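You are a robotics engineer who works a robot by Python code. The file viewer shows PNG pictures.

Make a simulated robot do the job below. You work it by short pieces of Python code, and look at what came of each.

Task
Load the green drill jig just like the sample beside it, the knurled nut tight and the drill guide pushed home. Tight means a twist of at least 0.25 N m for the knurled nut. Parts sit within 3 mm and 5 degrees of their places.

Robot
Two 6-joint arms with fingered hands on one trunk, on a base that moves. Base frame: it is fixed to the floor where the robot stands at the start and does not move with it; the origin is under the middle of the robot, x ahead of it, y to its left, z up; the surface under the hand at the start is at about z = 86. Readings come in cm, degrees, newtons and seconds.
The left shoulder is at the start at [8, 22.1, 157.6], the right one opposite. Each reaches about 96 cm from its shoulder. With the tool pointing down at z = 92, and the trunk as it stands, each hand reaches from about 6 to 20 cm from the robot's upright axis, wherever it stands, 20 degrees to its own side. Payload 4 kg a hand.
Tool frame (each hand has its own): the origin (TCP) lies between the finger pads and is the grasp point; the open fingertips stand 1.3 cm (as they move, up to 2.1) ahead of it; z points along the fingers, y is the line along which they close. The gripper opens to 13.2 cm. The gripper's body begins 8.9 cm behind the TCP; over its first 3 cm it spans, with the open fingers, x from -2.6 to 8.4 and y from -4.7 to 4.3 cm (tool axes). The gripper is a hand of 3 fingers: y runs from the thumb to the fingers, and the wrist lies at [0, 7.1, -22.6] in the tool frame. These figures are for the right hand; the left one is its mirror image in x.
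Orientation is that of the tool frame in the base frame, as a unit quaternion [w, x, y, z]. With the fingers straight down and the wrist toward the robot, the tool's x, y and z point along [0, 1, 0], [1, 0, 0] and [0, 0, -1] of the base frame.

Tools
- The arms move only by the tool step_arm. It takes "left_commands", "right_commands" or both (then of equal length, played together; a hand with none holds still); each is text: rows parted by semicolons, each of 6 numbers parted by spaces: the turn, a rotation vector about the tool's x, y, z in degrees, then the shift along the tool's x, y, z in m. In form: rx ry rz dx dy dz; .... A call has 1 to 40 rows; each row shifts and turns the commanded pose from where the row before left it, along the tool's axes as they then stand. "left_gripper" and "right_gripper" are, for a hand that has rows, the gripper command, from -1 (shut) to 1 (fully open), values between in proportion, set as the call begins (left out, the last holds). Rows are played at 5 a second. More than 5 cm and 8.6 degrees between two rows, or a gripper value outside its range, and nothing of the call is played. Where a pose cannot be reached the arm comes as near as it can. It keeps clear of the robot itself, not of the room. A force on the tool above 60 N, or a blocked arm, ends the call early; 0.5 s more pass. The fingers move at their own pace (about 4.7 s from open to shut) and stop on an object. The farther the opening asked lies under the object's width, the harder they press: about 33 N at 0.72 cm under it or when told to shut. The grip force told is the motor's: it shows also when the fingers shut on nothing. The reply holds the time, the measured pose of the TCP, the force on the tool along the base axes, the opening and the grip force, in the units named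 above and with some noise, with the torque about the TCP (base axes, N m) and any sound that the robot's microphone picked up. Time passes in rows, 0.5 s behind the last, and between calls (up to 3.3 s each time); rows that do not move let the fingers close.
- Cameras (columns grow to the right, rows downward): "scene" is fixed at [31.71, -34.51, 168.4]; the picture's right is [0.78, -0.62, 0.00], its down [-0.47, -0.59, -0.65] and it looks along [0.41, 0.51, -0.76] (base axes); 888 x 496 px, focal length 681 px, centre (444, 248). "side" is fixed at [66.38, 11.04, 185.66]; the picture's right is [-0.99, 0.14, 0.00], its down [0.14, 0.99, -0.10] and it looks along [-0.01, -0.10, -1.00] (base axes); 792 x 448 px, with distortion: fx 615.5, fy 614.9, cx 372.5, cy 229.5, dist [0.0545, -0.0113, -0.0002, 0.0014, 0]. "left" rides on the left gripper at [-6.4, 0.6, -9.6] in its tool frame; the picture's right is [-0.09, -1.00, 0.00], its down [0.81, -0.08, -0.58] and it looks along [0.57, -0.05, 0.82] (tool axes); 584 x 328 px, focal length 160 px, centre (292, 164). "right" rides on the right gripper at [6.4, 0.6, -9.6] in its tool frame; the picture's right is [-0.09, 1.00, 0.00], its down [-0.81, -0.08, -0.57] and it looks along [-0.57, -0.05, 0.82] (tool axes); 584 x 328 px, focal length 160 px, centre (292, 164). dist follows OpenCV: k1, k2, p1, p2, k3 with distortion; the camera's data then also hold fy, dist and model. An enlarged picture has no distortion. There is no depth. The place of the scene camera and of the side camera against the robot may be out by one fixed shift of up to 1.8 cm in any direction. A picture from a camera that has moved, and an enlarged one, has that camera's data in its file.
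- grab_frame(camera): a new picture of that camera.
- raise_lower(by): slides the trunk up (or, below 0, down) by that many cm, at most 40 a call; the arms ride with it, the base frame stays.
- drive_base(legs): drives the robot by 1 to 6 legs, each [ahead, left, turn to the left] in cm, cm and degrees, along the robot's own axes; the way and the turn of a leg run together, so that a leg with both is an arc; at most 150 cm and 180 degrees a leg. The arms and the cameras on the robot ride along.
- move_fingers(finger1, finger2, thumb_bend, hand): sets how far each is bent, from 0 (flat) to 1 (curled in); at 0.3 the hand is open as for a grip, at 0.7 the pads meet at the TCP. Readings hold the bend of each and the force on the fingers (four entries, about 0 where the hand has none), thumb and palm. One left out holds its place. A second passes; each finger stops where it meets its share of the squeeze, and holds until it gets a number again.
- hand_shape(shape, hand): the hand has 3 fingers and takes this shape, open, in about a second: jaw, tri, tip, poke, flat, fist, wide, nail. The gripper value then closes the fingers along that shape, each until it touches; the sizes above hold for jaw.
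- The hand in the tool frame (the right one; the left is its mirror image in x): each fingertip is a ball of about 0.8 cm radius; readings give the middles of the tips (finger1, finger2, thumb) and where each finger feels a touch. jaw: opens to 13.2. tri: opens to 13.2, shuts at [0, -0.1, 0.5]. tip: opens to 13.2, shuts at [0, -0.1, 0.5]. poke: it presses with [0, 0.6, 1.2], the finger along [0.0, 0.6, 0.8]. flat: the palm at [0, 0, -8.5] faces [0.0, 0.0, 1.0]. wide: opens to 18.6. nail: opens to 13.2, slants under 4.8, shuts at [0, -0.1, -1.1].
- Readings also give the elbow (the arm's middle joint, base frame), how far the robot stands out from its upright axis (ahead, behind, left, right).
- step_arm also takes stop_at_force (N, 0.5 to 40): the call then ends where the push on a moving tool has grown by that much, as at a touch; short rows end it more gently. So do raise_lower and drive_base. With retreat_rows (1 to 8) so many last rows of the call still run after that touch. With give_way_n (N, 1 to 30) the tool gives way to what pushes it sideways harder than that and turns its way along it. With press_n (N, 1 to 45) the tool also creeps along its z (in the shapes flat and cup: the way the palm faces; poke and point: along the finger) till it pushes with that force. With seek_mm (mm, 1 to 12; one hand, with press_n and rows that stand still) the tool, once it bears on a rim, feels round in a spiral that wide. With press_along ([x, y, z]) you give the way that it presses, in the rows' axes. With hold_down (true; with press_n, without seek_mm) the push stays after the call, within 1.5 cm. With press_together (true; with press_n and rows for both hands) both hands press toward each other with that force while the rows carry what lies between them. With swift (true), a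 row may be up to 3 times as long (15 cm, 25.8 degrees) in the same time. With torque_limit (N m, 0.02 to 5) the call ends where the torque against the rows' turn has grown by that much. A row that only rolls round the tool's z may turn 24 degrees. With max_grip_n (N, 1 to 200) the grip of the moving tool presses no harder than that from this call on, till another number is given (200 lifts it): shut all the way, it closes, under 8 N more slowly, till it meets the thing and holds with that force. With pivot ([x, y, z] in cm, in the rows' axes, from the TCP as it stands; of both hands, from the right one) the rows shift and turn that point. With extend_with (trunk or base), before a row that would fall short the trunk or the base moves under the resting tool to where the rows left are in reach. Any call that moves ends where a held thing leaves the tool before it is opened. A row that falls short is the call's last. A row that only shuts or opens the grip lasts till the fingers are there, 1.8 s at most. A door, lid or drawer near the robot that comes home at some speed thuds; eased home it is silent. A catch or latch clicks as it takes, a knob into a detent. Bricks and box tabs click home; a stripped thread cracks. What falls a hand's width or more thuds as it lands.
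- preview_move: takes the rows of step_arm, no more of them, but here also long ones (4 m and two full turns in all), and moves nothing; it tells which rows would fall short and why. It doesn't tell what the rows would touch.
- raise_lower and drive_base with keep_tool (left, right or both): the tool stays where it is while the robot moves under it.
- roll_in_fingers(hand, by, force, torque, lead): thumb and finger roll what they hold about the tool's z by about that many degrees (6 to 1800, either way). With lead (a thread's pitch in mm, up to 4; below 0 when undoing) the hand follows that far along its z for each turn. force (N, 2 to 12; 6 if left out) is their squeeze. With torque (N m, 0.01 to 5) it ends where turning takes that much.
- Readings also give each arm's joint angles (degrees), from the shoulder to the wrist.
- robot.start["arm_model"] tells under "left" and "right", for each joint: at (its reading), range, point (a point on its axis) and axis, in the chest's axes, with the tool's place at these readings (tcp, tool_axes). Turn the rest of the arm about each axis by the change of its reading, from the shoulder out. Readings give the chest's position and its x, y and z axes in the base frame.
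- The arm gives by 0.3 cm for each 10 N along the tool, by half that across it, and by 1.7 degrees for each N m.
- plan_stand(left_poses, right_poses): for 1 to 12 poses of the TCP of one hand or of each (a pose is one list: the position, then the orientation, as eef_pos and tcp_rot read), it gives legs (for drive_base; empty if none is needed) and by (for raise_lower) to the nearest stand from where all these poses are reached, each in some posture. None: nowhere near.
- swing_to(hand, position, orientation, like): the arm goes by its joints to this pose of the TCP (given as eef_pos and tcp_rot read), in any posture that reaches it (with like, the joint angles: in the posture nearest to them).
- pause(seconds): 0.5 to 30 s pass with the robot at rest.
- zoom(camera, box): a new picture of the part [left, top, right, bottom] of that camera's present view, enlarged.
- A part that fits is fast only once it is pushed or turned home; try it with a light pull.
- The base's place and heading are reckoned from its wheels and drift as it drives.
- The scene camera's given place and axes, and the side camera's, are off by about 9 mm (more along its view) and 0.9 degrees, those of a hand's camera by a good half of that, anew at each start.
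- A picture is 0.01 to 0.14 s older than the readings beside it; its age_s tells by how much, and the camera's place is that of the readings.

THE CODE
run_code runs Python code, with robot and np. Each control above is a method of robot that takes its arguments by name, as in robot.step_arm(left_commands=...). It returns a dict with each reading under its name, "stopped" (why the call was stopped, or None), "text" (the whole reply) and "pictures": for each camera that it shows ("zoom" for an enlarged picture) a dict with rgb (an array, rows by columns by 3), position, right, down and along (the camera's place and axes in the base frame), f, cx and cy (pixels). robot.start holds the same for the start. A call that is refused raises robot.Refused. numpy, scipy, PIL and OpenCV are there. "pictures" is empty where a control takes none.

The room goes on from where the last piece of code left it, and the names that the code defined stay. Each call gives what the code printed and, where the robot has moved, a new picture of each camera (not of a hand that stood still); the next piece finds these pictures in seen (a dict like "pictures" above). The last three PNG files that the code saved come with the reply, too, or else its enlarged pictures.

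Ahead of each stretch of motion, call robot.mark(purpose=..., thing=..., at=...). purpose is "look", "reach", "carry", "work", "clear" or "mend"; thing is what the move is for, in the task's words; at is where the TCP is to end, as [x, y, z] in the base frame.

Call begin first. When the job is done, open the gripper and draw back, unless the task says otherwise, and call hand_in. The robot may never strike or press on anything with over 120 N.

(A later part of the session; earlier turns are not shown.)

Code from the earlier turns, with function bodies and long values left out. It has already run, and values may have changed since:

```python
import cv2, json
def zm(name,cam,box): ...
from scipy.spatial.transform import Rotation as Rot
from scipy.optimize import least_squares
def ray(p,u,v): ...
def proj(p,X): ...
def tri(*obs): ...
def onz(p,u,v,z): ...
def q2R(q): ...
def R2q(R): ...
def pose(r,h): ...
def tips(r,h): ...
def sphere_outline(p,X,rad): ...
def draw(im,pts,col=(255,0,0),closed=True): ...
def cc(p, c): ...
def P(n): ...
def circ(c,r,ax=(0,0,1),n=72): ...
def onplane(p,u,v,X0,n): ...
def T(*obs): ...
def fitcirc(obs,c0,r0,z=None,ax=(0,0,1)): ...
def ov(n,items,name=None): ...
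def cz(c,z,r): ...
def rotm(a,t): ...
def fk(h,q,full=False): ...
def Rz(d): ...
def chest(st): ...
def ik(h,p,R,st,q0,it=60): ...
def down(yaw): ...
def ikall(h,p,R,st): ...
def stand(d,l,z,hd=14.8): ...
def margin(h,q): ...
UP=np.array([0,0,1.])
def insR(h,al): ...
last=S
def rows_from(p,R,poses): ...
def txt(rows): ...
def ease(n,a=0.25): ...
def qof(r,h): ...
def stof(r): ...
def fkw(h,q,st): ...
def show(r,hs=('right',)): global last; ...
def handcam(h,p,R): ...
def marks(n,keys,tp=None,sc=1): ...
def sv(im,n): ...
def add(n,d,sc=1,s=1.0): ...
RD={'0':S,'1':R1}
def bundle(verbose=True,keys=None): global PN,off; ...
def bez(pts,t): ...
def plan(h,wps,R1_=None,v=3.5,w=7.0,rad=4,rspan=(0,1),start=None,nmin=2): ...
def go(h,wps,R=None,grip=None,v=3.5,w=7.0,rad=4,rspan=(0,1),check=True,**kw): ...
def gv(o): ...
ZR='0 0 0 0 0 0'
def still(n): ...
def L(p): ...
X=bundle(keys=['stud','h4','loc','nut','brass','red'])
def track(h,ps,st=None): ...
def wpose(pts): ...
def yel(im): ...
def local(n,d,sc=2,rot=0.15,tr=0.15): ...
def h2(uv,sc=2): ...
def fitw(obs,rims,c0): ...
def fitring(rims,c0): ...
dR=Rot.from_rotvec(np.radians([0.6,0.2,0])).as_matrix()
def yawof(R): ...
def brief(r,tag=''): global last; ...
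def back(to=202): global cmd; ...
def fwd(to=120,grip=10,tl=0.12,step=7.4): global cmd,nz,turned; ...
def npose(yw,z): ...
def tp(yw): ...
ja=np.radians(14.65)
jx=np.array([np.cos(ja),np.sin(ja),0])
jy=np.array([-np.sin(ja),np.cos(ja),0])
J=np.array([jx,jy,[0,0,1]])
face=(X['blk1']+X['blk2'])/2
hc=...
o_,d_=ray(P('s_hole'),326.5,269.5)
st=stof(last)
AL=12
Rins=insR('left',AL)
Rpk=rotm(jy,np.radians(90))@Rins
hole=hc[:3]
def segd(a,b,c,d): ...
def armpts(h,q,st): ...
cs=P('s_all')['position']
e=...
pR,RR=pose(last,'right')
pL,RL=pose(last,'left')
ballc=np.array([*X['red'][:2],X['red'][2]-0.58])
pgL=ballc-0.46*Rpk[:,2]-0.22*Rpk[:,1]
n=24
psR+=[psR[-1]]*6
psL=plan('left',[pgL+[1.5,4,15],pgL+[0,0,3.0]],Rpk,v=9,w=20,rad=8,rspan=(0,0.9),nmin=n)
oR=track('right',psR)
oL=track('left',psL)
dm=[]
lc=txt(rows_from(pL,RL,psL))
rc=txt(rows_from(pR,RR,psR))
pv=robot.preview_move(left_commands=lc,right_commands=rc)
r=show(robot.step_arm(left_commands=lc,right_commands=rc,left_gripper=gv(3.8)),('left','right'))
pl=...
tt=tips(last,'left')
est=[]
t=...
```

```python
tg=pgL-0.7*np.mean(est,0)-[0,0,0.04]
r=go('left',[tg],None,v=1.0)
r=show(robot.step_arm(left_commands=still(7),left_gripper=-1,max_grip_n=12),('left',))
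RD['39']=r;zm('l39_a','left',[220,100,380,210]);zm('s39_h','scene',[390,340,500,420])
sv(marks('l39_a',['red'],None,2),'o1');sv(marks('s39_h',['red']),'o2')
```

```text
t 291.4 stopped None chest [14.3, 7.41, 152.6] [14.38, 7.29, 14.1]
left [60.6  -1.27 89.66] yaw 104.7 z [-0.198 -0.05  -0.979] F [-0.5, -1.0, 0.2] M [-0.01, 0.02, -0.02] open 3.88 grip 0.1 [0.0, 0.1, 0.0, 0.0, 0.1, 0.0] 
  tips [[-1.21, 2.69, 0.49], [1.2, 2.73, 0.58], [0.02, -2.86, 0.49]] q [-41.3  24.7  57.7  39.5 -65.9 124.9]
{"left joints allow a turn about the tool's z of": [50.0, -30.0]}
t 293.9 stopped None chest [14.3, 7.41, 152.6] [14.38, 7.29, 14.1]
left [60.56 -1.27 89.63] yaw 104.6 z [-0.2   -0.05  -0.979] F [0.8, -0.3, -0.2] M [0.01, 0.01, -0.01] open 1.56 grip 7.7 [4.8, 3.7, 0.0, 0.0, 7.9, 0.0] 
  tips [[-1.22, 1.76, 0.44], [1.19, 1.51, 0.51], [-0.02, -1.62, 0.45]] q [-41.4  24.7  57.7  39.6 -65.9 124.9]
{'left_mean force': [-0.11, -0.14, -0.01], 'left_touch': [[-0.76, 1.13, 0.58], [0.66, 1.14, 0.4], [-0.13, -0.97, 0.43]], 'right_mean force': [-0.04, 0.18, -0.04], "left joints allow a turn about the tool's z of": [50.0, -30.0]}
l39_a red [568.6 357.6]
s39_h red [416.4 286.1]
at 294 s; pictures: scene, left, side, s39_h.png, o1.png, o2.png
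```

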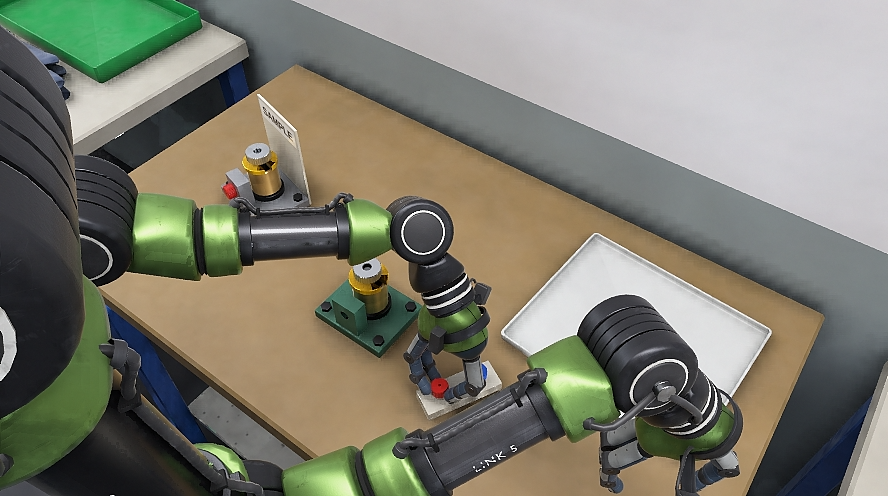

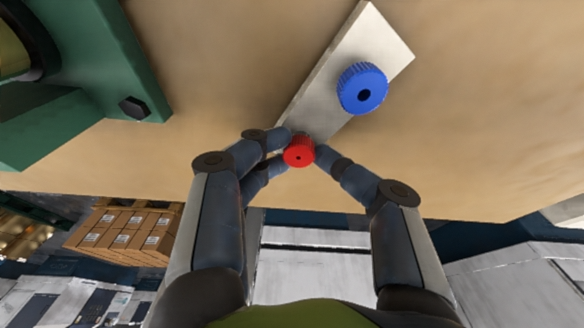

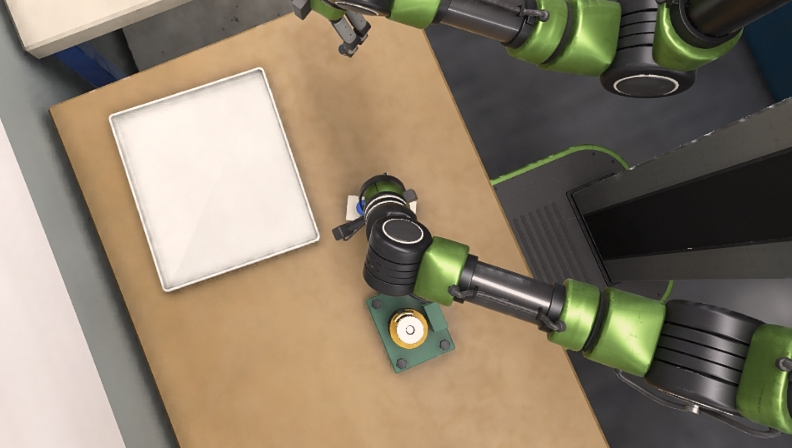

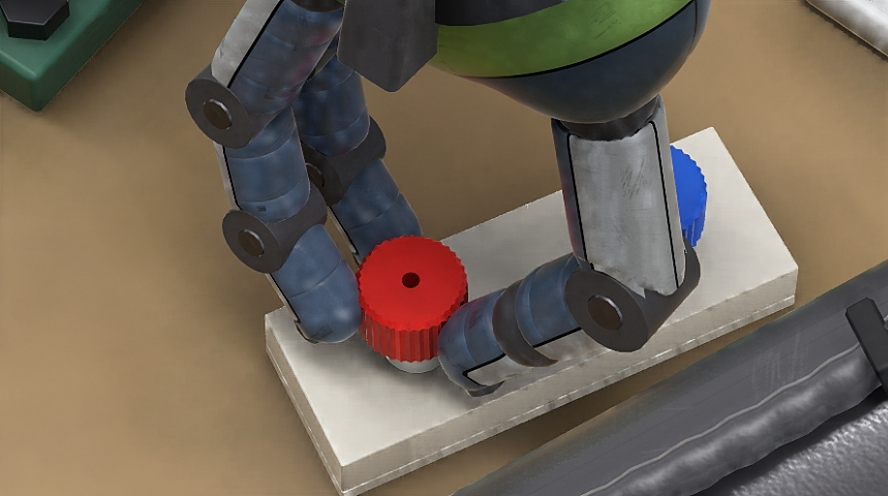

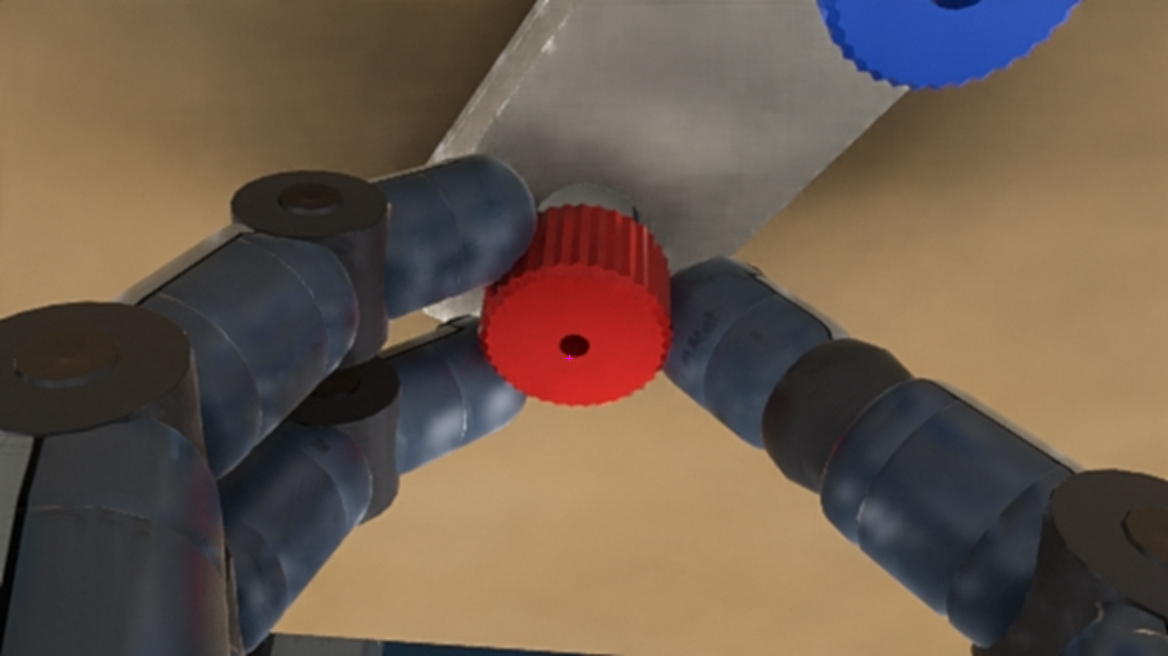

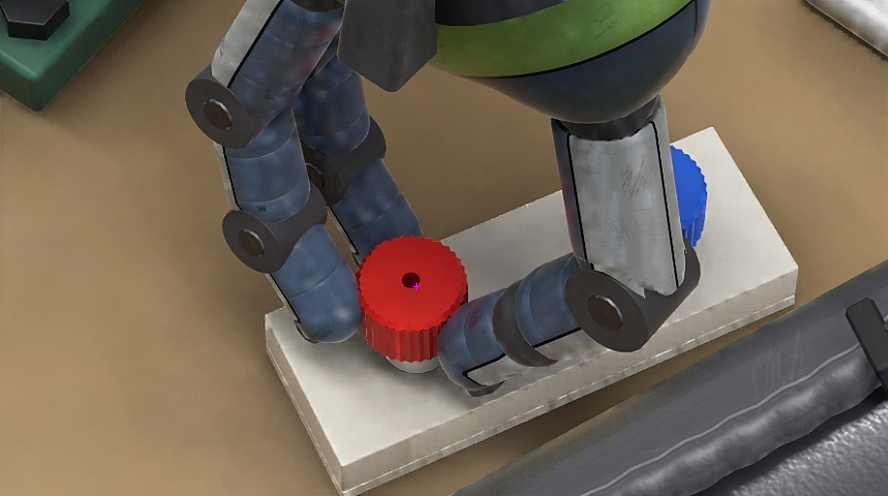

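```python
hole=face+(X['stud']-face)@jy*jy+0.03*jy;hole[2]=91.17
p,R=pose(last,'left');st=stof(last)
for s0,back_,up in ((p+[0,0,7],7,4),(p+[0,0,7]-4*jx,7,4),(p+[0,0,9]-6*jx,6.5,5)):
    q0,_=ik('left',s0,R,st,qof(last,'left'));q1,e=ik('left',hole-back_*jx+UP*up,Rins,st,[-65,-18,78,55,31,52]);print(q0.round(),q1.round(),e)
    print(np.array([J@fkw('left',q0+(q1-q0)*s,st)[0] for s in np.linspace(0,1,11)]).round(1).tolist())
print(J@hole)
```

```text
[-41.  24.  71.  37. -76. 133.] [-71. -23.  90.  70.  32.  37.] 0.009321439789111133
[[58.3, -16.5, 96.6], [57.1, -19.3, 94.3], [56.0, -21.3, 92.6], [55.1, -22.3, 91.7], [54.4, -22.2, 91.3], [53.9, -21.0, 91.2], [53.5, -18.6, 91.5], [53.2, -15.1, 92.1], [52.8, -10.6, 92.8], [52.4, -5.3, 93.9], [51.7, 0.6, 95.2]]
[-44.  19.  78.  36. -76. 137.] [-71. -23.  90.  70.  32.  37.] 0.009321439789111133
[[54.3, -16.5, 96.6], [53.4, -19.1, 94.5], [52.6, -21.0, 93.1], [52.1, -22.0, 92.3], [51.9, -21.9, 92.0], [51.8, -20.7, 92.0], [52.0, -18.4, 92.3], [52.1, -14.9, 92.7], [52.2, -10.5, 93.3], [52.1, -5.2, 94.1], [51.7, 0.6, 95.2]]
[-46.  16.  85.  35. -78. 141.] [-69. -23.  92.  71.  30.  34.] 0.00012818185674329767
[[52.3, -16.5, 98.6], [51.5, -19.1, 96.6], [51.0, -21.1, 95.3], [50.8, -22.2, 94.5], [50.8, -22.2, 94.2], [51.1, -21.1, 94.2], [51.5, -18.7, 94.3], [52.0, -15.3, 94.6], [52.4, -10.7, 94.9], [52.5, -5.4, 95.4], [52.2, 0.6, 96.2]]
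[58.706  0.63  91.17 ]
at 294 s; pictures: none, as the robot has not moved
```

```python
robot.mark(purpose='carry',thing='red drill guide',at=L(hole-1.6*jx))
r=go('left',[p+[0,0,4.5],p+[0,0,8.5]-6*jx],None,v=1.4,rad=2)
RD['40']=r;zm('l40_a','left',[220,100,380,210]);zm('s40_h','scene',[330,320,500,440])
assert r['stopped'] is None and 1.0<r['left_opening']<2.2 and r['left_finger_force']>6
pe=hole-6.0*jx+UP*3.0-0.25*jy
q1,e=ik('left',pe,Rins,st,[-65,-18,78,55,31,52]);like=[q1[0],q1[1],0,*q1[2:]];print(q1)
r=show(robot.swing_to(hand='left',position=L(pe),orientation=R2q(Rins),like=[float(v) for v in like]),('left',))
RD['41']=r;zm('l41_a','left',[200,60,400,200]);zm('s41_h','scene',[270,270,400,370]);zm('t41_h','side',[380,275,512,350])
sv(marks('l41_a',['blk1','blk2','blk3','blk4','B','C'],None,2),'o1');sv(marks('s41_h',[]),'o2');sv(marks('t41_h',[]),'o3')
```

```text
t 296.6 stopped None chest [14.26, 7.41, 152.6] [14.38, 7.29, 14.1]
left [54.96 -2.74 98.21] yaw 104.6 z [-0.198 -0.048 -0.979] F [-0.6, -0.8, -1.0] M [-0.01, -0.03, 0.01] open 1.65 grip 11.2 [6.3, 5.5, 0.1, 0.1, 11.1, 0.0] 
  tips [[-1.22, 1.76, 0.44], [1.19, 1.51, 0.51], [-0.02, -1.53, 0.23]] q [-46.1  16.1  84.8  34.5 -77.9 140.5]
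{'left_touch': [[-0.83, 1.31, 0.52], [0.75, 1.1, 0.43], [-0.19, -0.87, 0.44]], "left joints allow a turn about the tool's z of": [70.0, -30.0]}
[-68.066 -21.418  87.16   65.528  30.527  40.692]
Traceback (most recent call last):
  File "code74", line 8, in <module>
    r=show(robot.swing_to(hand='left',position=L(pe),orientation=R2q(Rins),like=[float(v) for v in like]),('left',))
           ~~~~~~~~~~~~~~^^^^^^^^^^^^^^^^^^^^^^^^^^^^^^^^^^^^^^^^^^^^^^^^^^^^^^^^^^^^^^^^^^^^^^^^^^^^^^^^
Refused: it found no way there; nothing moved
at 297 s; pictures: scene, left, side, l40_a.png, s40_h.png
```

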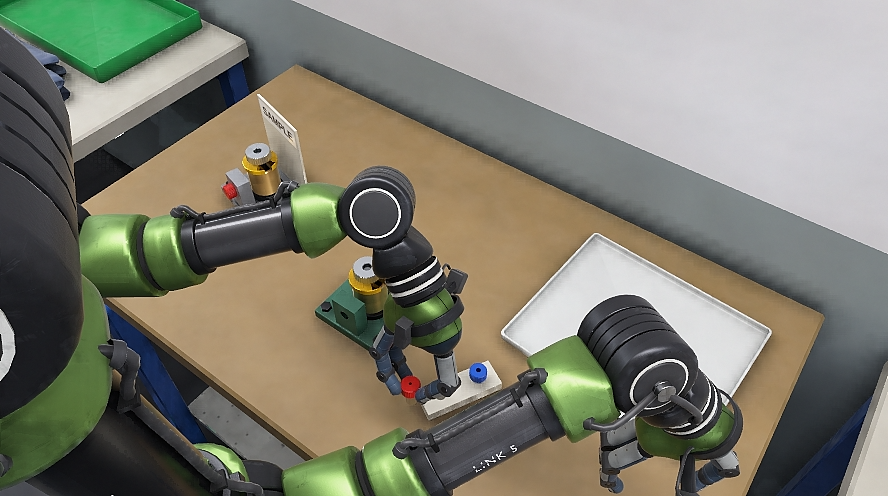

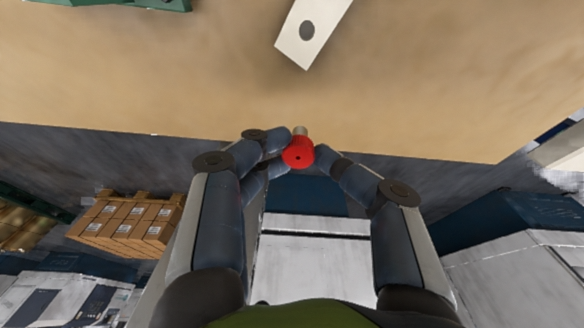

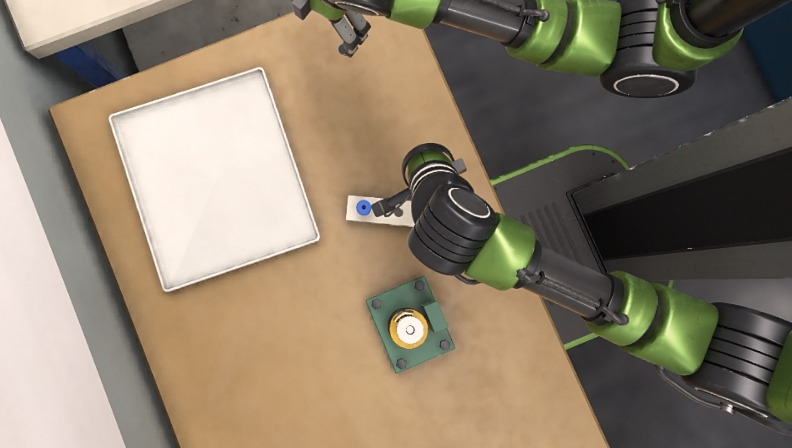

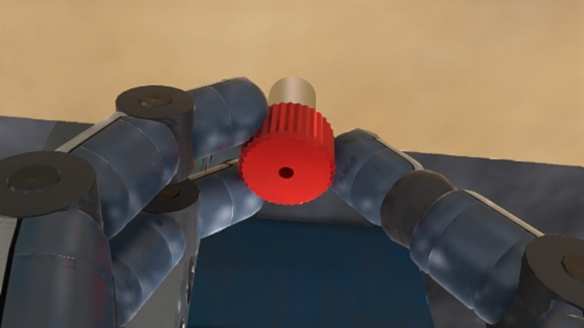

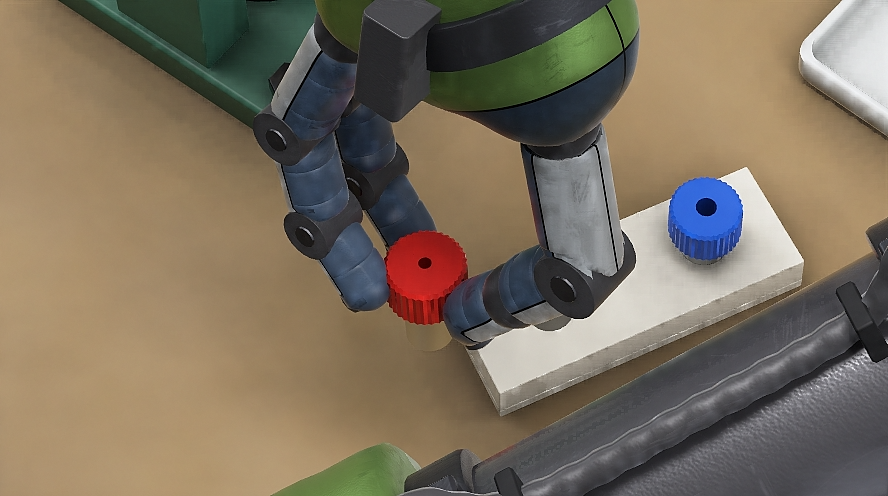

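```python
p,R=pose(last,'left');st=stof(last);q0,_=ik('left',p,R,st,qof(last,'left'))
def jpath(q0,q1,n,st=None): return [fkw('left',q0+(q1-q0)*s,st or stof(last)) for s in ease(n)]
ps_=jpath(q0,q1,20);print(robot.preview_move(left_commands=txt(rows_from(p,R,ps_)))['text'])
for b,u in ((6,3),(4,0),(1,0)):
    a=robot.plan_stand(left_poses=[L(hole-b*jx+UP*u)+R2q(Rins)]);print(b,u,{k:v for k,v in a.items() if k not in('pictures',)})
```

```text
every row is in reach
left fingertips at the last pose, as now bent (base frame): [[51.0, 15.5, 95.2], [50.6, 15.2, 92.8], [51.4, 12.3, 94.1]]
6 3 {'stopped': None, 'text': 'legs: []\nby: 0.0', 'legs': [], 'by': 0.0}
4 0 {'stopped': None, 'text': 'legs: []\nby: -10.0', 'legs': [], 'by': -10.0}
1 0 {'stopped': None, 'text': 'legs: []\nby: -10.0', 'legs': [], 'by': -10.0}
at 297 s; pictures: scene, side
```

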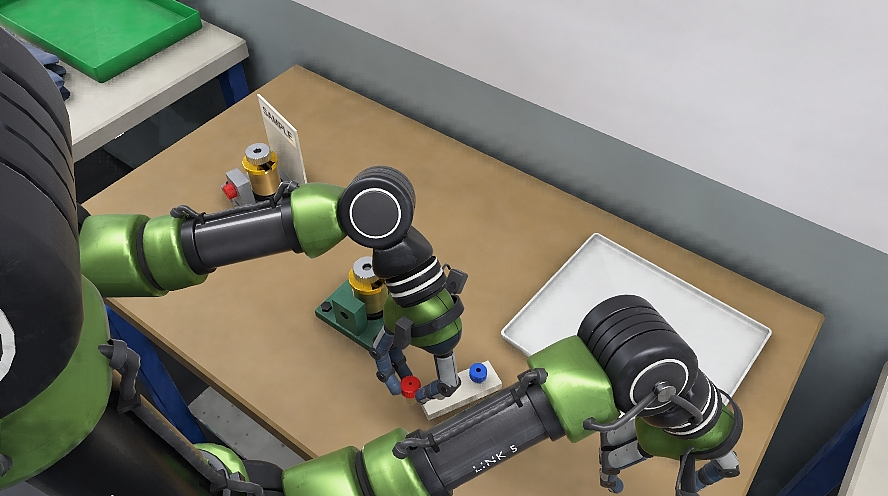

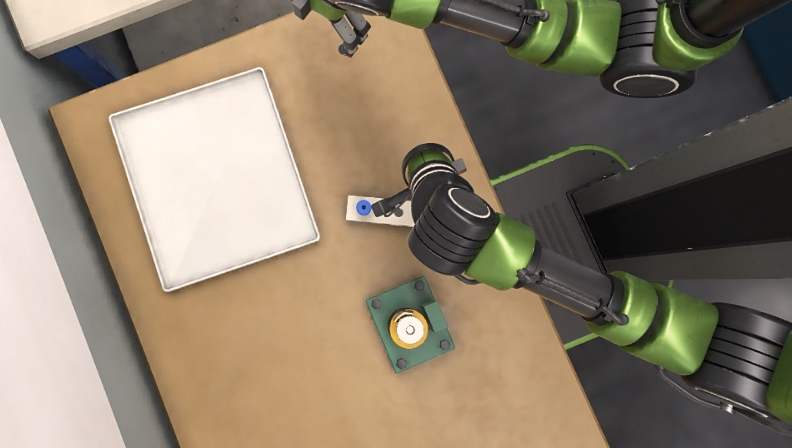

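```python
pe=hole-5.0*jx+UP*0.1-0.25*jy
q1,e=ik('left',pe,Rins,st,[-65,-18,78,55,31,52]);print(q1)
ps_=[];qq=q0[:3].copy();Q=[]
for s in ease(20):
    w=q0[3:]+(q1[3:]-q0[3:])*s;pt_=bez([p,p*0.4+pe*0.6+[0,0,3.5]-1.0*jx,pe],s)
    qq=least_squares(lambda a:fkw('left',np.r_[a,w],st)[0]-pt_,qq).x;Q.append(np.r_[qq,w]);ps_.append(fkw('left',Q[-1],st))
print(np.array(Q).round()[::2]);print([ (J@armpts('left',q,st)[2]).round().tolist() for q in Q[::2]])
rw=rows_from(p,R,ps_);print(np.linalg.norm(rw[:,:3],axis=1).max())
ext=[(pe+jx*d,Rins) for d in (1,2,3,4,4.5)]
print(robot.preview_move(left_commands=txt(rows_from(p,R,ps_+ext)))['text'])
A=armpts('right',qof(last,'right'),st);print([min(segd(A[i],A[i+1],B[j],B[j+1]) for i in range(3) for j in range(3)).round() for B in [armpts('left',q,st) for q in Q[::2]]])
```

```text
[-65.315 -18.335  79.291  55.194  30.764  51.258]
[[-45.  15.  86.  35. -76. 139.]
 [-45.   7.  95.  36. -69. 133.]
 [-44.  -3. 103.  39. -57. 123.]
 [-44. -11. 107.  41. -43. 112.]
 [-46. -17. 107.  44. -30. 101.]
 [-49. -21. 105.  46. -17.  90.]
 [-53. -23. 101.  49.  -4.  79.]
 [-58. -23.  94.  51.  10.  69.]
 [-62. -21.  87.  54.  22.  59.]
 [-65. -19.  81.  55.  29.  53.]]
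[[56.0, -9.0, 120.0], [53.0, -5.0, 119.0], [49.0, 0.0, 117.0], [45.0, 4.0, 115.0], [42.0, 6.0, 112.0], [39.0, 8.0, 109.0], [36.0, 8.0, 106.0], [34.0, 8.0, 102.0], [32.0, 8.0, 99.0], [32.0, 8.0, 96.0]]
6.815963547302122
every row is in reach
left fingertips at the last pose, as now bent (base frame): [[56.4, 16.9, 92.2], [55.9, 16.6, 89.9], [56.7, 13.7, 91.1]]
[np.float64(24.0), np.float64(25.0), np.float64(27.0), np.float64(29.0), np.float64(30.0), np.float64(31.0), np.float64(32.0), np.float64(32.0), np.float64(33.0), np.float64(34.0)]
at 297 s; pictures: scene, side
```

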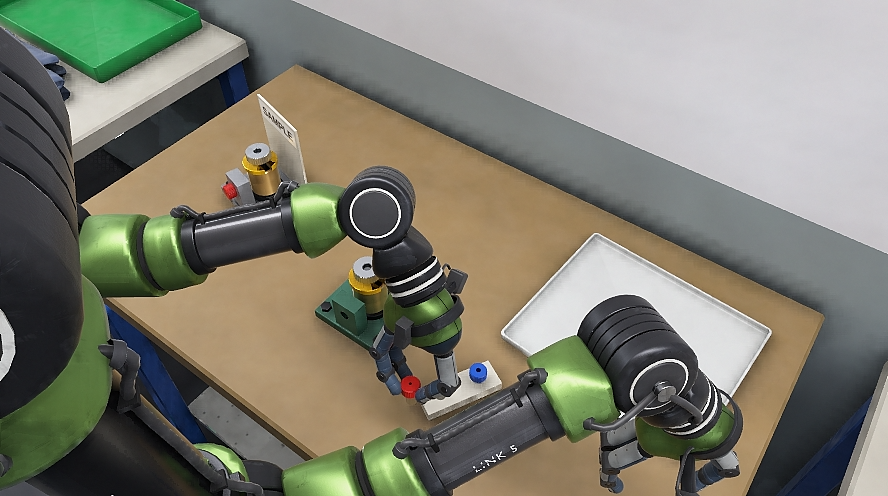

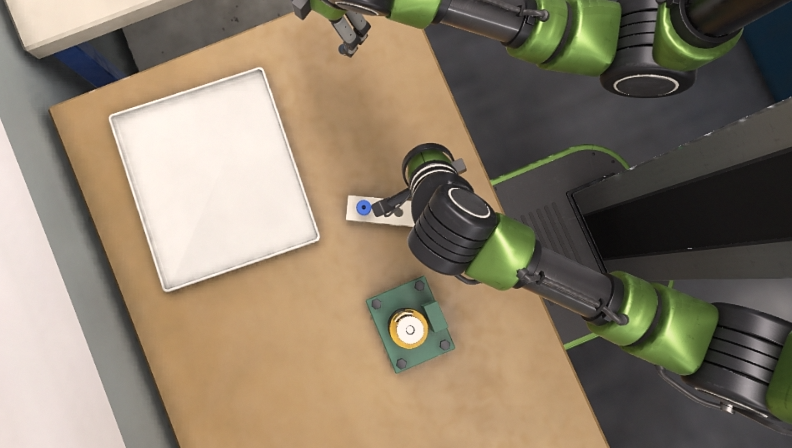

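```python
r=show(robot.step_arm(left_commands=txt(rw)),('left',));print(pe)
RD['41']=r;zm('l41_a','left',[200,60,400,200]);zm('s41_h','scene',[270,270,400,370]);zm('t41_h','side',[380,275,512,350])
sv(marks('l41_a',['blk1','blk2','blk3','blk4','B','C'],None,2),'o1');sv(marks('s41_h',['blk1','blk2']),'o2');sv(marks('t41_h',['blk1','blk2']),'o3')
```

```text
t 301.0 stopped None chest [14.12, 7.42, 152.67] [14.38, 7.29, 14.1]
left [51.82 13.97 91.2 ] yaw 104.5 z [ 0.946  0.244 -0.214] F [0.0, 1.0, -0.5] M [0.02, 0.0, -0.02] open 1.66 grip 12.0 [6.7, 5.2, 0.0, 0.0, 11.5, 0.0] 
  tips [[-1.16, 1.62, 0.49], [1.19, 1.51, 0.51], [-0.02, -1.53, 0.23]] q [-66.1 -18.6  79.6  56.2  31.1  50.4]
{'left_touch': [[-0.8, 1.27, 0.5], [0.73, 1.09, 0.32], [-0.1, -0.95, 0.44]], "left joints allow a turn about the tool's z of": [10.0, -130.0]}
[51.864 13.951 91.27 ]
l41_a blk1 [470.6 158.6]
l41_a blk2 [693.3 179.3]
l41_a blk3 [682.  130.8]
l41_a blk4 [479. 112.]
l41_a B [351.2 335.2]
l41_a C [760.4 369.2]
s41_h blk1 [428.5 145.1]
s41_h blk2 [541.1 216.4]
t41_h blk1 [408.1 309.3]
t41_h blk2 [341.3 155.7]
at 301 s; pictures: scene, left, side, o1.png, o2.png, o3.png
```

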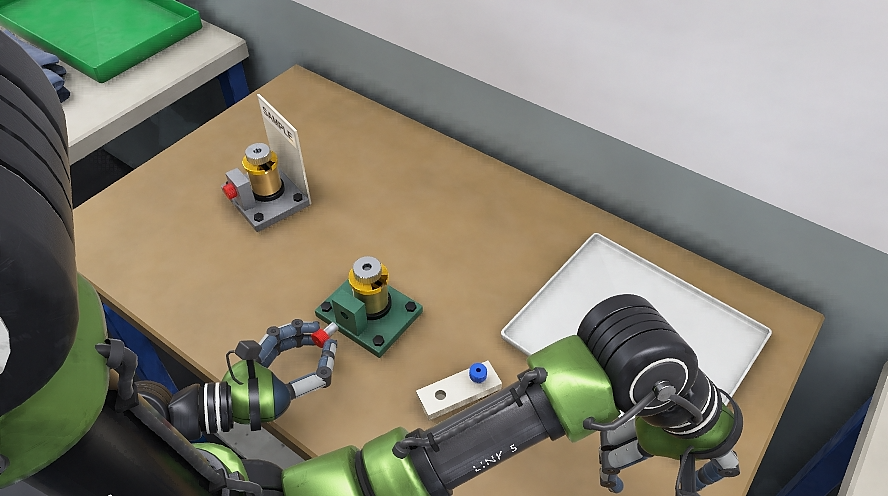

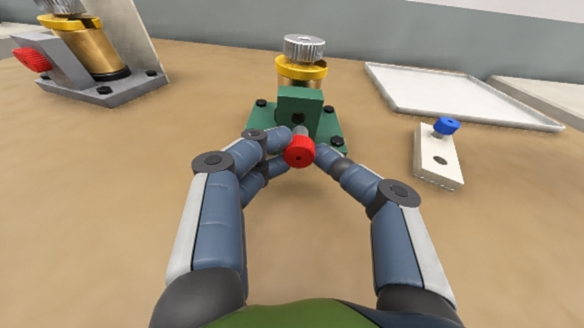

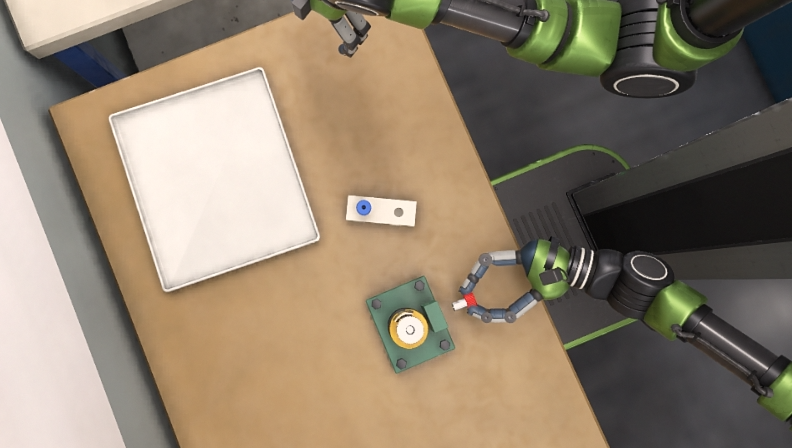

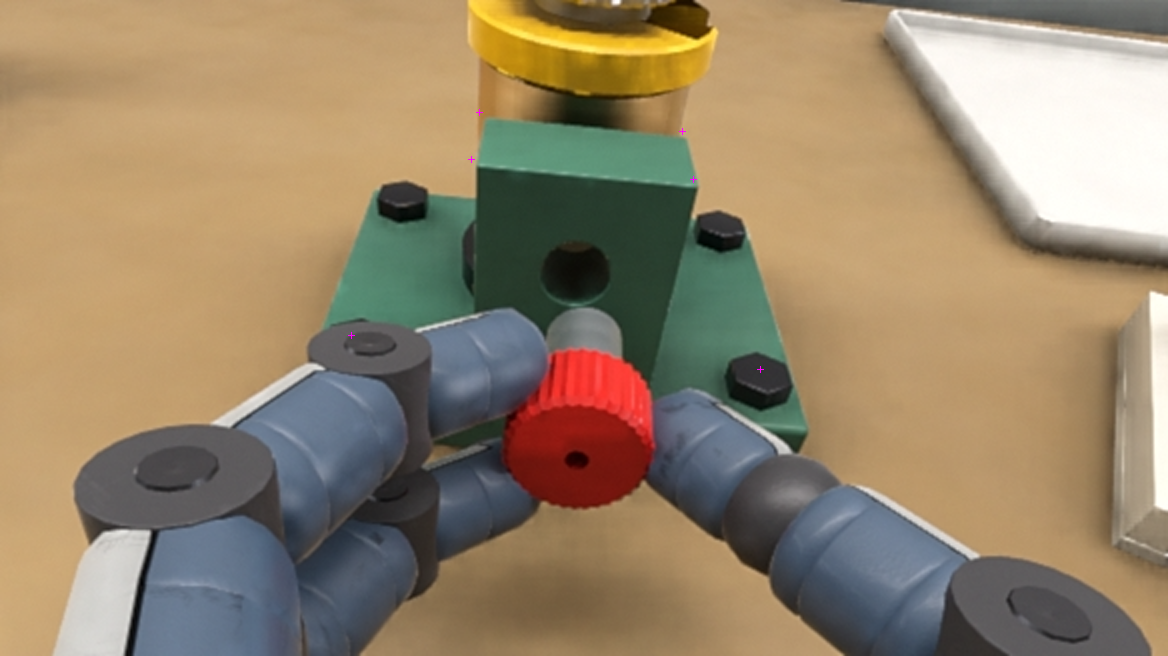

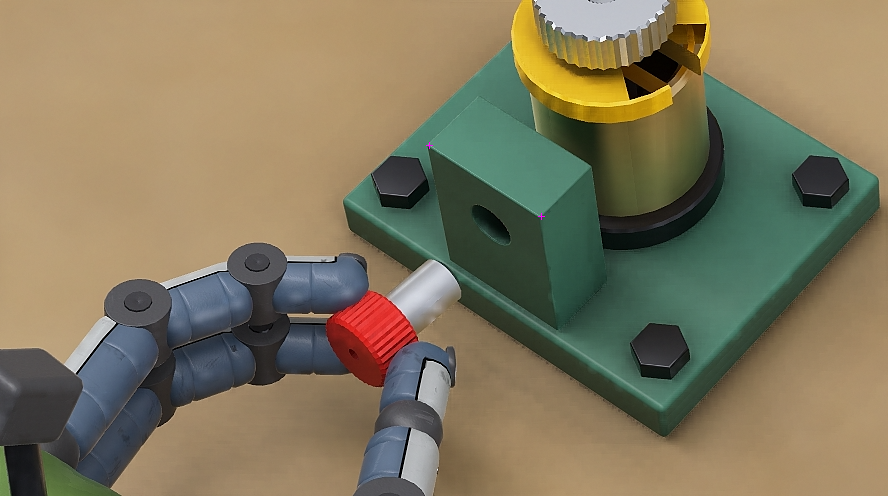

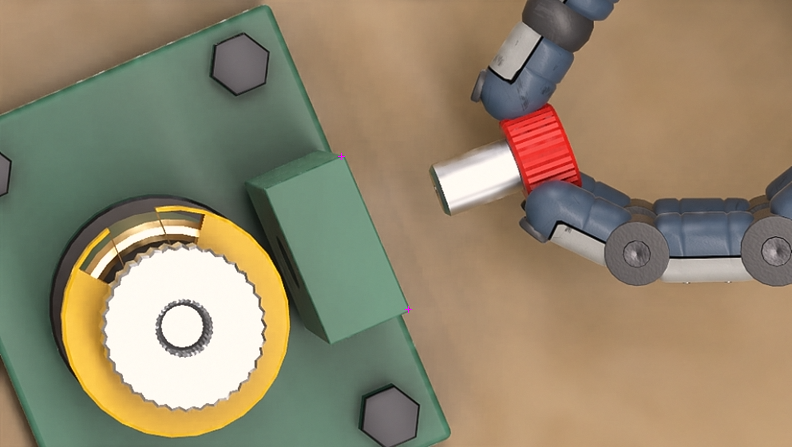

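```python
pl=local('l41_a',dict(blk1=(477,166),blk2=(697,185),blk3=(687,136),blk4=(486,118),A=(403,196),D=(721,225),C=(761,375)),tr=0.2,rot=0.3)
ps,pt=P('s41_h'),P('t41_h')
def res(x):
    c=face+x[0]*jy+x[1]*UP+x[3]*jx;r=[x[3]/0.03]
    for p_,pts in ((pl,[h2(u) for u in [(541.5,272),(610,274),(576,240),(576,305)]]),(ps,[(473,213),(480,204),(510,236),(502,245)]),(P('s_hole'),[(297,250),(306,238),(356,288),(347,301)])):
        cur=proj(p_,circ(c,x[2],jx,1500));r+=[np.linalg.norm(cur-uv,axis=1).min() for uv in pts]
    return r
s=least_squares(res,[0,-2.1,.75,0],diff_step=None,x_scale=0.1,jac='3-point');print(s.x,np.round(s.fun,1));hole=face+s.x[0]*jy+s.x[1]*UP+s.x[3]*jx
print('hole',J@hole,J@tri((pl,*h2((575.8,273.5))),(ps,491.5,224.5))[0])
def fitguide(cent,edges,tipp,x0):
    def res(x):
        c=x[:3];a=jx+x[3]*jy+x[4]*UP;a/=np.linalg.norm(a);r=[]
        for p_,uv in cent: r+=list(proj(p_,c)-uv)
        for p_,pts in edges:
            for uv in pts:
                o,d=ray(p_,*uv);n=np.cross(a,d);n/=np.linalg.norm(n);r.append((abs((c-o)@n)-x[5])*p_['f']/np.linalg.norm(c-o))
        for p_,pts in tipp:
            for uv in pts:
                ct=c+x[6]*a;cur=proj(p_,circ(ct,x[5],a,400)).astype(np.float32);r.append(cv2.pointPolygonTest(cur*10,(float(uv[0]*10),float(uv[1]*10)),True)/10)
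        return r
    s=least_squares(res,x0,jac=lambda x:np.array([(np.array(res(x+1e-3*e))-res(x-1e-3*e))/2e-3 for e in np.eye(7)]).T);print(np.round(s.fun,1));return s.x
xg=fitguide([(pl,h2((576.5,459.5))),(ps,(352.5,354))],[(pl,[h2((547,340)),h2((621.5,342))]),(ps,[(388,297),(428,262),(418,335),(459,298)]),(pt,[(432,166),(503,140),(449,215),(521,189)])],[(pl,[h2((584,307))]),(ps,[(450,270)]),(pt,[(436,192)])],np.r_[hole-5.2*jx,0,0,0.68,3.5])
a=jx+xg[3]*jy+xg[4]*UP;a/=np.linalg.norm(a);tip=xg[:3]+xg[6]*a
print('head',J@(xg[:3]-hole),'tip',J@(tip-hole),'yaw,pitch',np.degrees(xg[3:5]),'r,len',xg[5:])
it=[circ(xg[:3],1.18,a),circ(xg[:3]+1.35*a,1.18,a),circ(tip,xg[5],a),circ(hole,s.x[2],jx)]
ov('s41_h',it,'o1.png');ov('t41_h',it,'o2.png');
```

```text
l41_a [-0.13   0.01  -0.094  0.269  0.172 -0.076] 1.19
[-0.004 -2.077  0.742 -0.027] [-0.9  1.   0.7  0.7  0.1  0.8  1.1  1.1  1.2  0.7  0.8  0.9  1.3]
hole [58.679  0.643 91.155] [58.67   0.638 91.182]
[-2.9  2.   3.   1.2  1.7  0.5 -0.7 -0.1  1.9  0.8 -1.7  0.5  2.   0.1  5.   6.1 -3.4]
head [-5.473  0.095  0.008] tip [-1.851 -0.21   0.047] yaw,pitch [-4.831  0.615] r,len [0.65  3.635]
at 301 s; pictures: o1.png, o2.png
```

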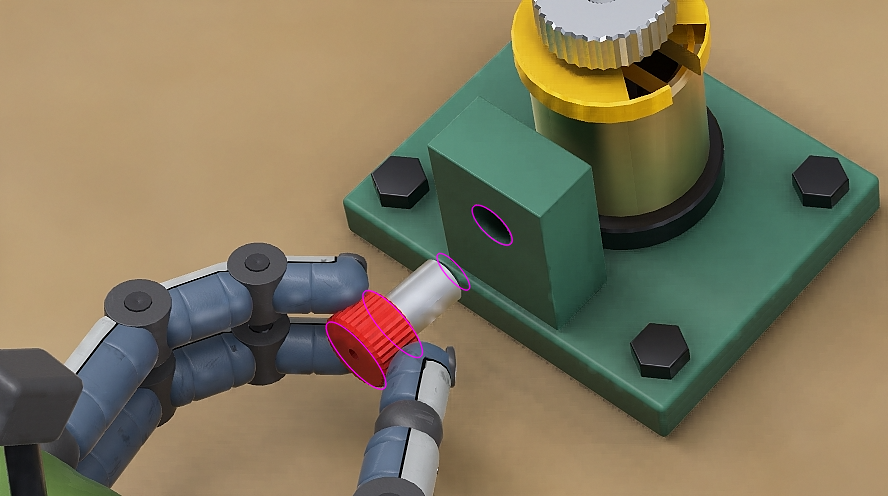

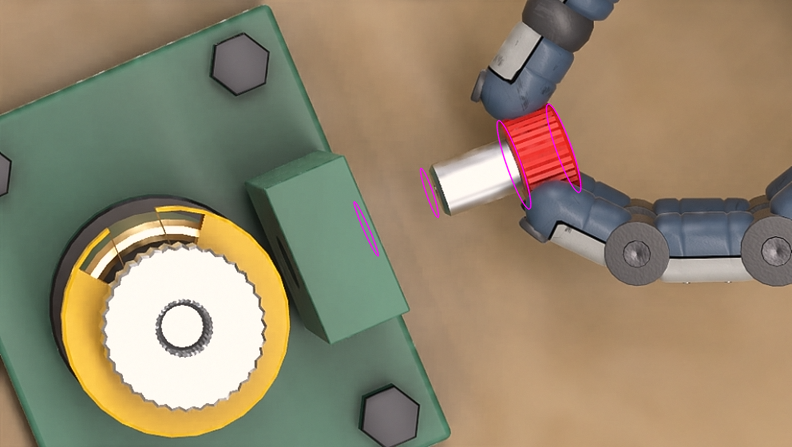

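```python
xg=fitguide([(pl,h2((576.5,459.5))),(ps,(352.5,354))],[(pl,[h2((547,340)),h2((621.5,342))]),(ps,[(388,297),(428,262),(418,335),(459,298)]),(pt,[(432,166),(503,140),(449,215),(521,189)])],[(pl,[h2((584,307))]),(ps,[(450,270)])],np.r_[hole-5.45*jx,-0.08,0,0.66,3.2])
a=jx+xg[3]*jy+xg[4]*UP;a/=np.linalg.norm(a);tip=xg[:3]+3.45*a
print('head',J@(xg[:3]-hole),'tip',J@(tip-hole),'yaw,pitch',np.degrees(xg[3:5]),'r,len',xg[5:])
assert abs(np.degrees(xg[4]))<4 and xg[6]<3.55
p,R=pose(last,'left');dR=Rot.align_vectors([jx],[a])[0].as_matrix()
tg=hole-0.35*jx+dR@(p-tip)
r=go('left',[tg],dR@R,v=0.6,w=2.0)
RD['42']=r;zm('l42_a','left',[200,60,400,200]);zm('s42_h','scene',[270,270,400,370]);zm('t42_h','side',[380,275,512,350])
it=[circ(hole-3.8*jx,1.18,jx),circ(hole-3.8*jx,.18,jx),circ(hole-0.45*jx,xg[5],jx),np.array([hole-6*jx,hole])]
sv(marks('l42_a',['blk1','blk2','blk3','blk4','B','C'],None,2),'o1');ov('s42_h',it,'o2.png');ov('t42_h',it,'o3.png');
```

```text
[-0.4  0.1  0.9  0.9  0.3  1.6 -1.6  0.1  1.7 -0.5 -1.2 -0.7  0.3  0.1 -0.4  0.2]
head [-5.579  0.039  0.205] tip [-2.144 -0.148 -0.064] yaw,pitch [-3.115 -4.474] r,len [0.666 3.474]
Traceback (most recent call last):
  File "code79", line 5, in <module>
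    assert abs(np.degrees(xg[4]))<4 and xg[6]<3.55
           ^^^^^^^^^^^^^^^^^^^^^^^^^^^^^^^^^^^^^^^
AssertionError
at 301 s; pictures: none, as the robot has not moved
```

```python
p,R=pose(last,'left');dR=Rot.from_rotvec(np.cross(a,jx)*0.9).as_matrix()
tg=hole-0.4*jx+dR@(p-tip)
r=go('left',[tg],dR@R,v=0.6,w=2.0)
RD['42']=r;zm('l42_a','left',[200,60,400,200]);zm('s42_h','scene',[270,270,400,370]);zm('t42_h','side',[380,275,512,350])
it=[circ(hole-3.85*jx,1.18,jx),circ(hole-3.85*jx,.18,jx),circ(hole-0.45*jx,xg[5],jx)]
sv(marks('l42_a',['blk1','blk2','blk3','blk4','B','C'],None,2),'o1')
sv(cv2.resize(ov('s42_h',it)[130:400,300:600],None,fx=3,fy=3,interpolation=cv2.INTER_CUBIC),'o2');sv(cv2.resize(ov('t42_h',it)[80:330,300:600],None,fx=3,fy=3,interpolation=cv2.INTER_CUBIC),'o3')
```

```text
t 302.3 stopped None chest [14.13, 7.41, 152.67] [14.38, 7.29, 14.1]
left [53.34 14.36 91.05] yaw 107.5 z [ 0.944  0.297 -0.146] F [0.5, 0.0, -0.6] M [0.0, 0.03, 0.01] open 1.66 grip 11.9 [6.8, 5.2, 0.1, 0.1, 11.5, 0.0] 
  tips [[-1.16, 1.62, 0.49], [1.19, 1.51, 0.51], [-0.02, -1.53, 0.23]] q [-64.6 -15.   73.7  51.7  36.   53.2]
{'left_touch': [[-0.77, 1.15, 0.46], [0.67, 1.08, 0.45], [-0.12, -0.88, 0.29]], "left joints allow a turn about the tool's z of": [10.0, -120.0]}
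l42_a blk1 [474.1 213.1]
l42_a blk2 [713.3 239.8]
l42_a blk3 [703.  189.8]
l42_a blk4 [488.1 166.3]
l42_a B [348.9 393.3]
l42_a C [784.7 441.8]
at 302 s; pictures: scene, left, side, o1.png, o2.png, o3.png
```

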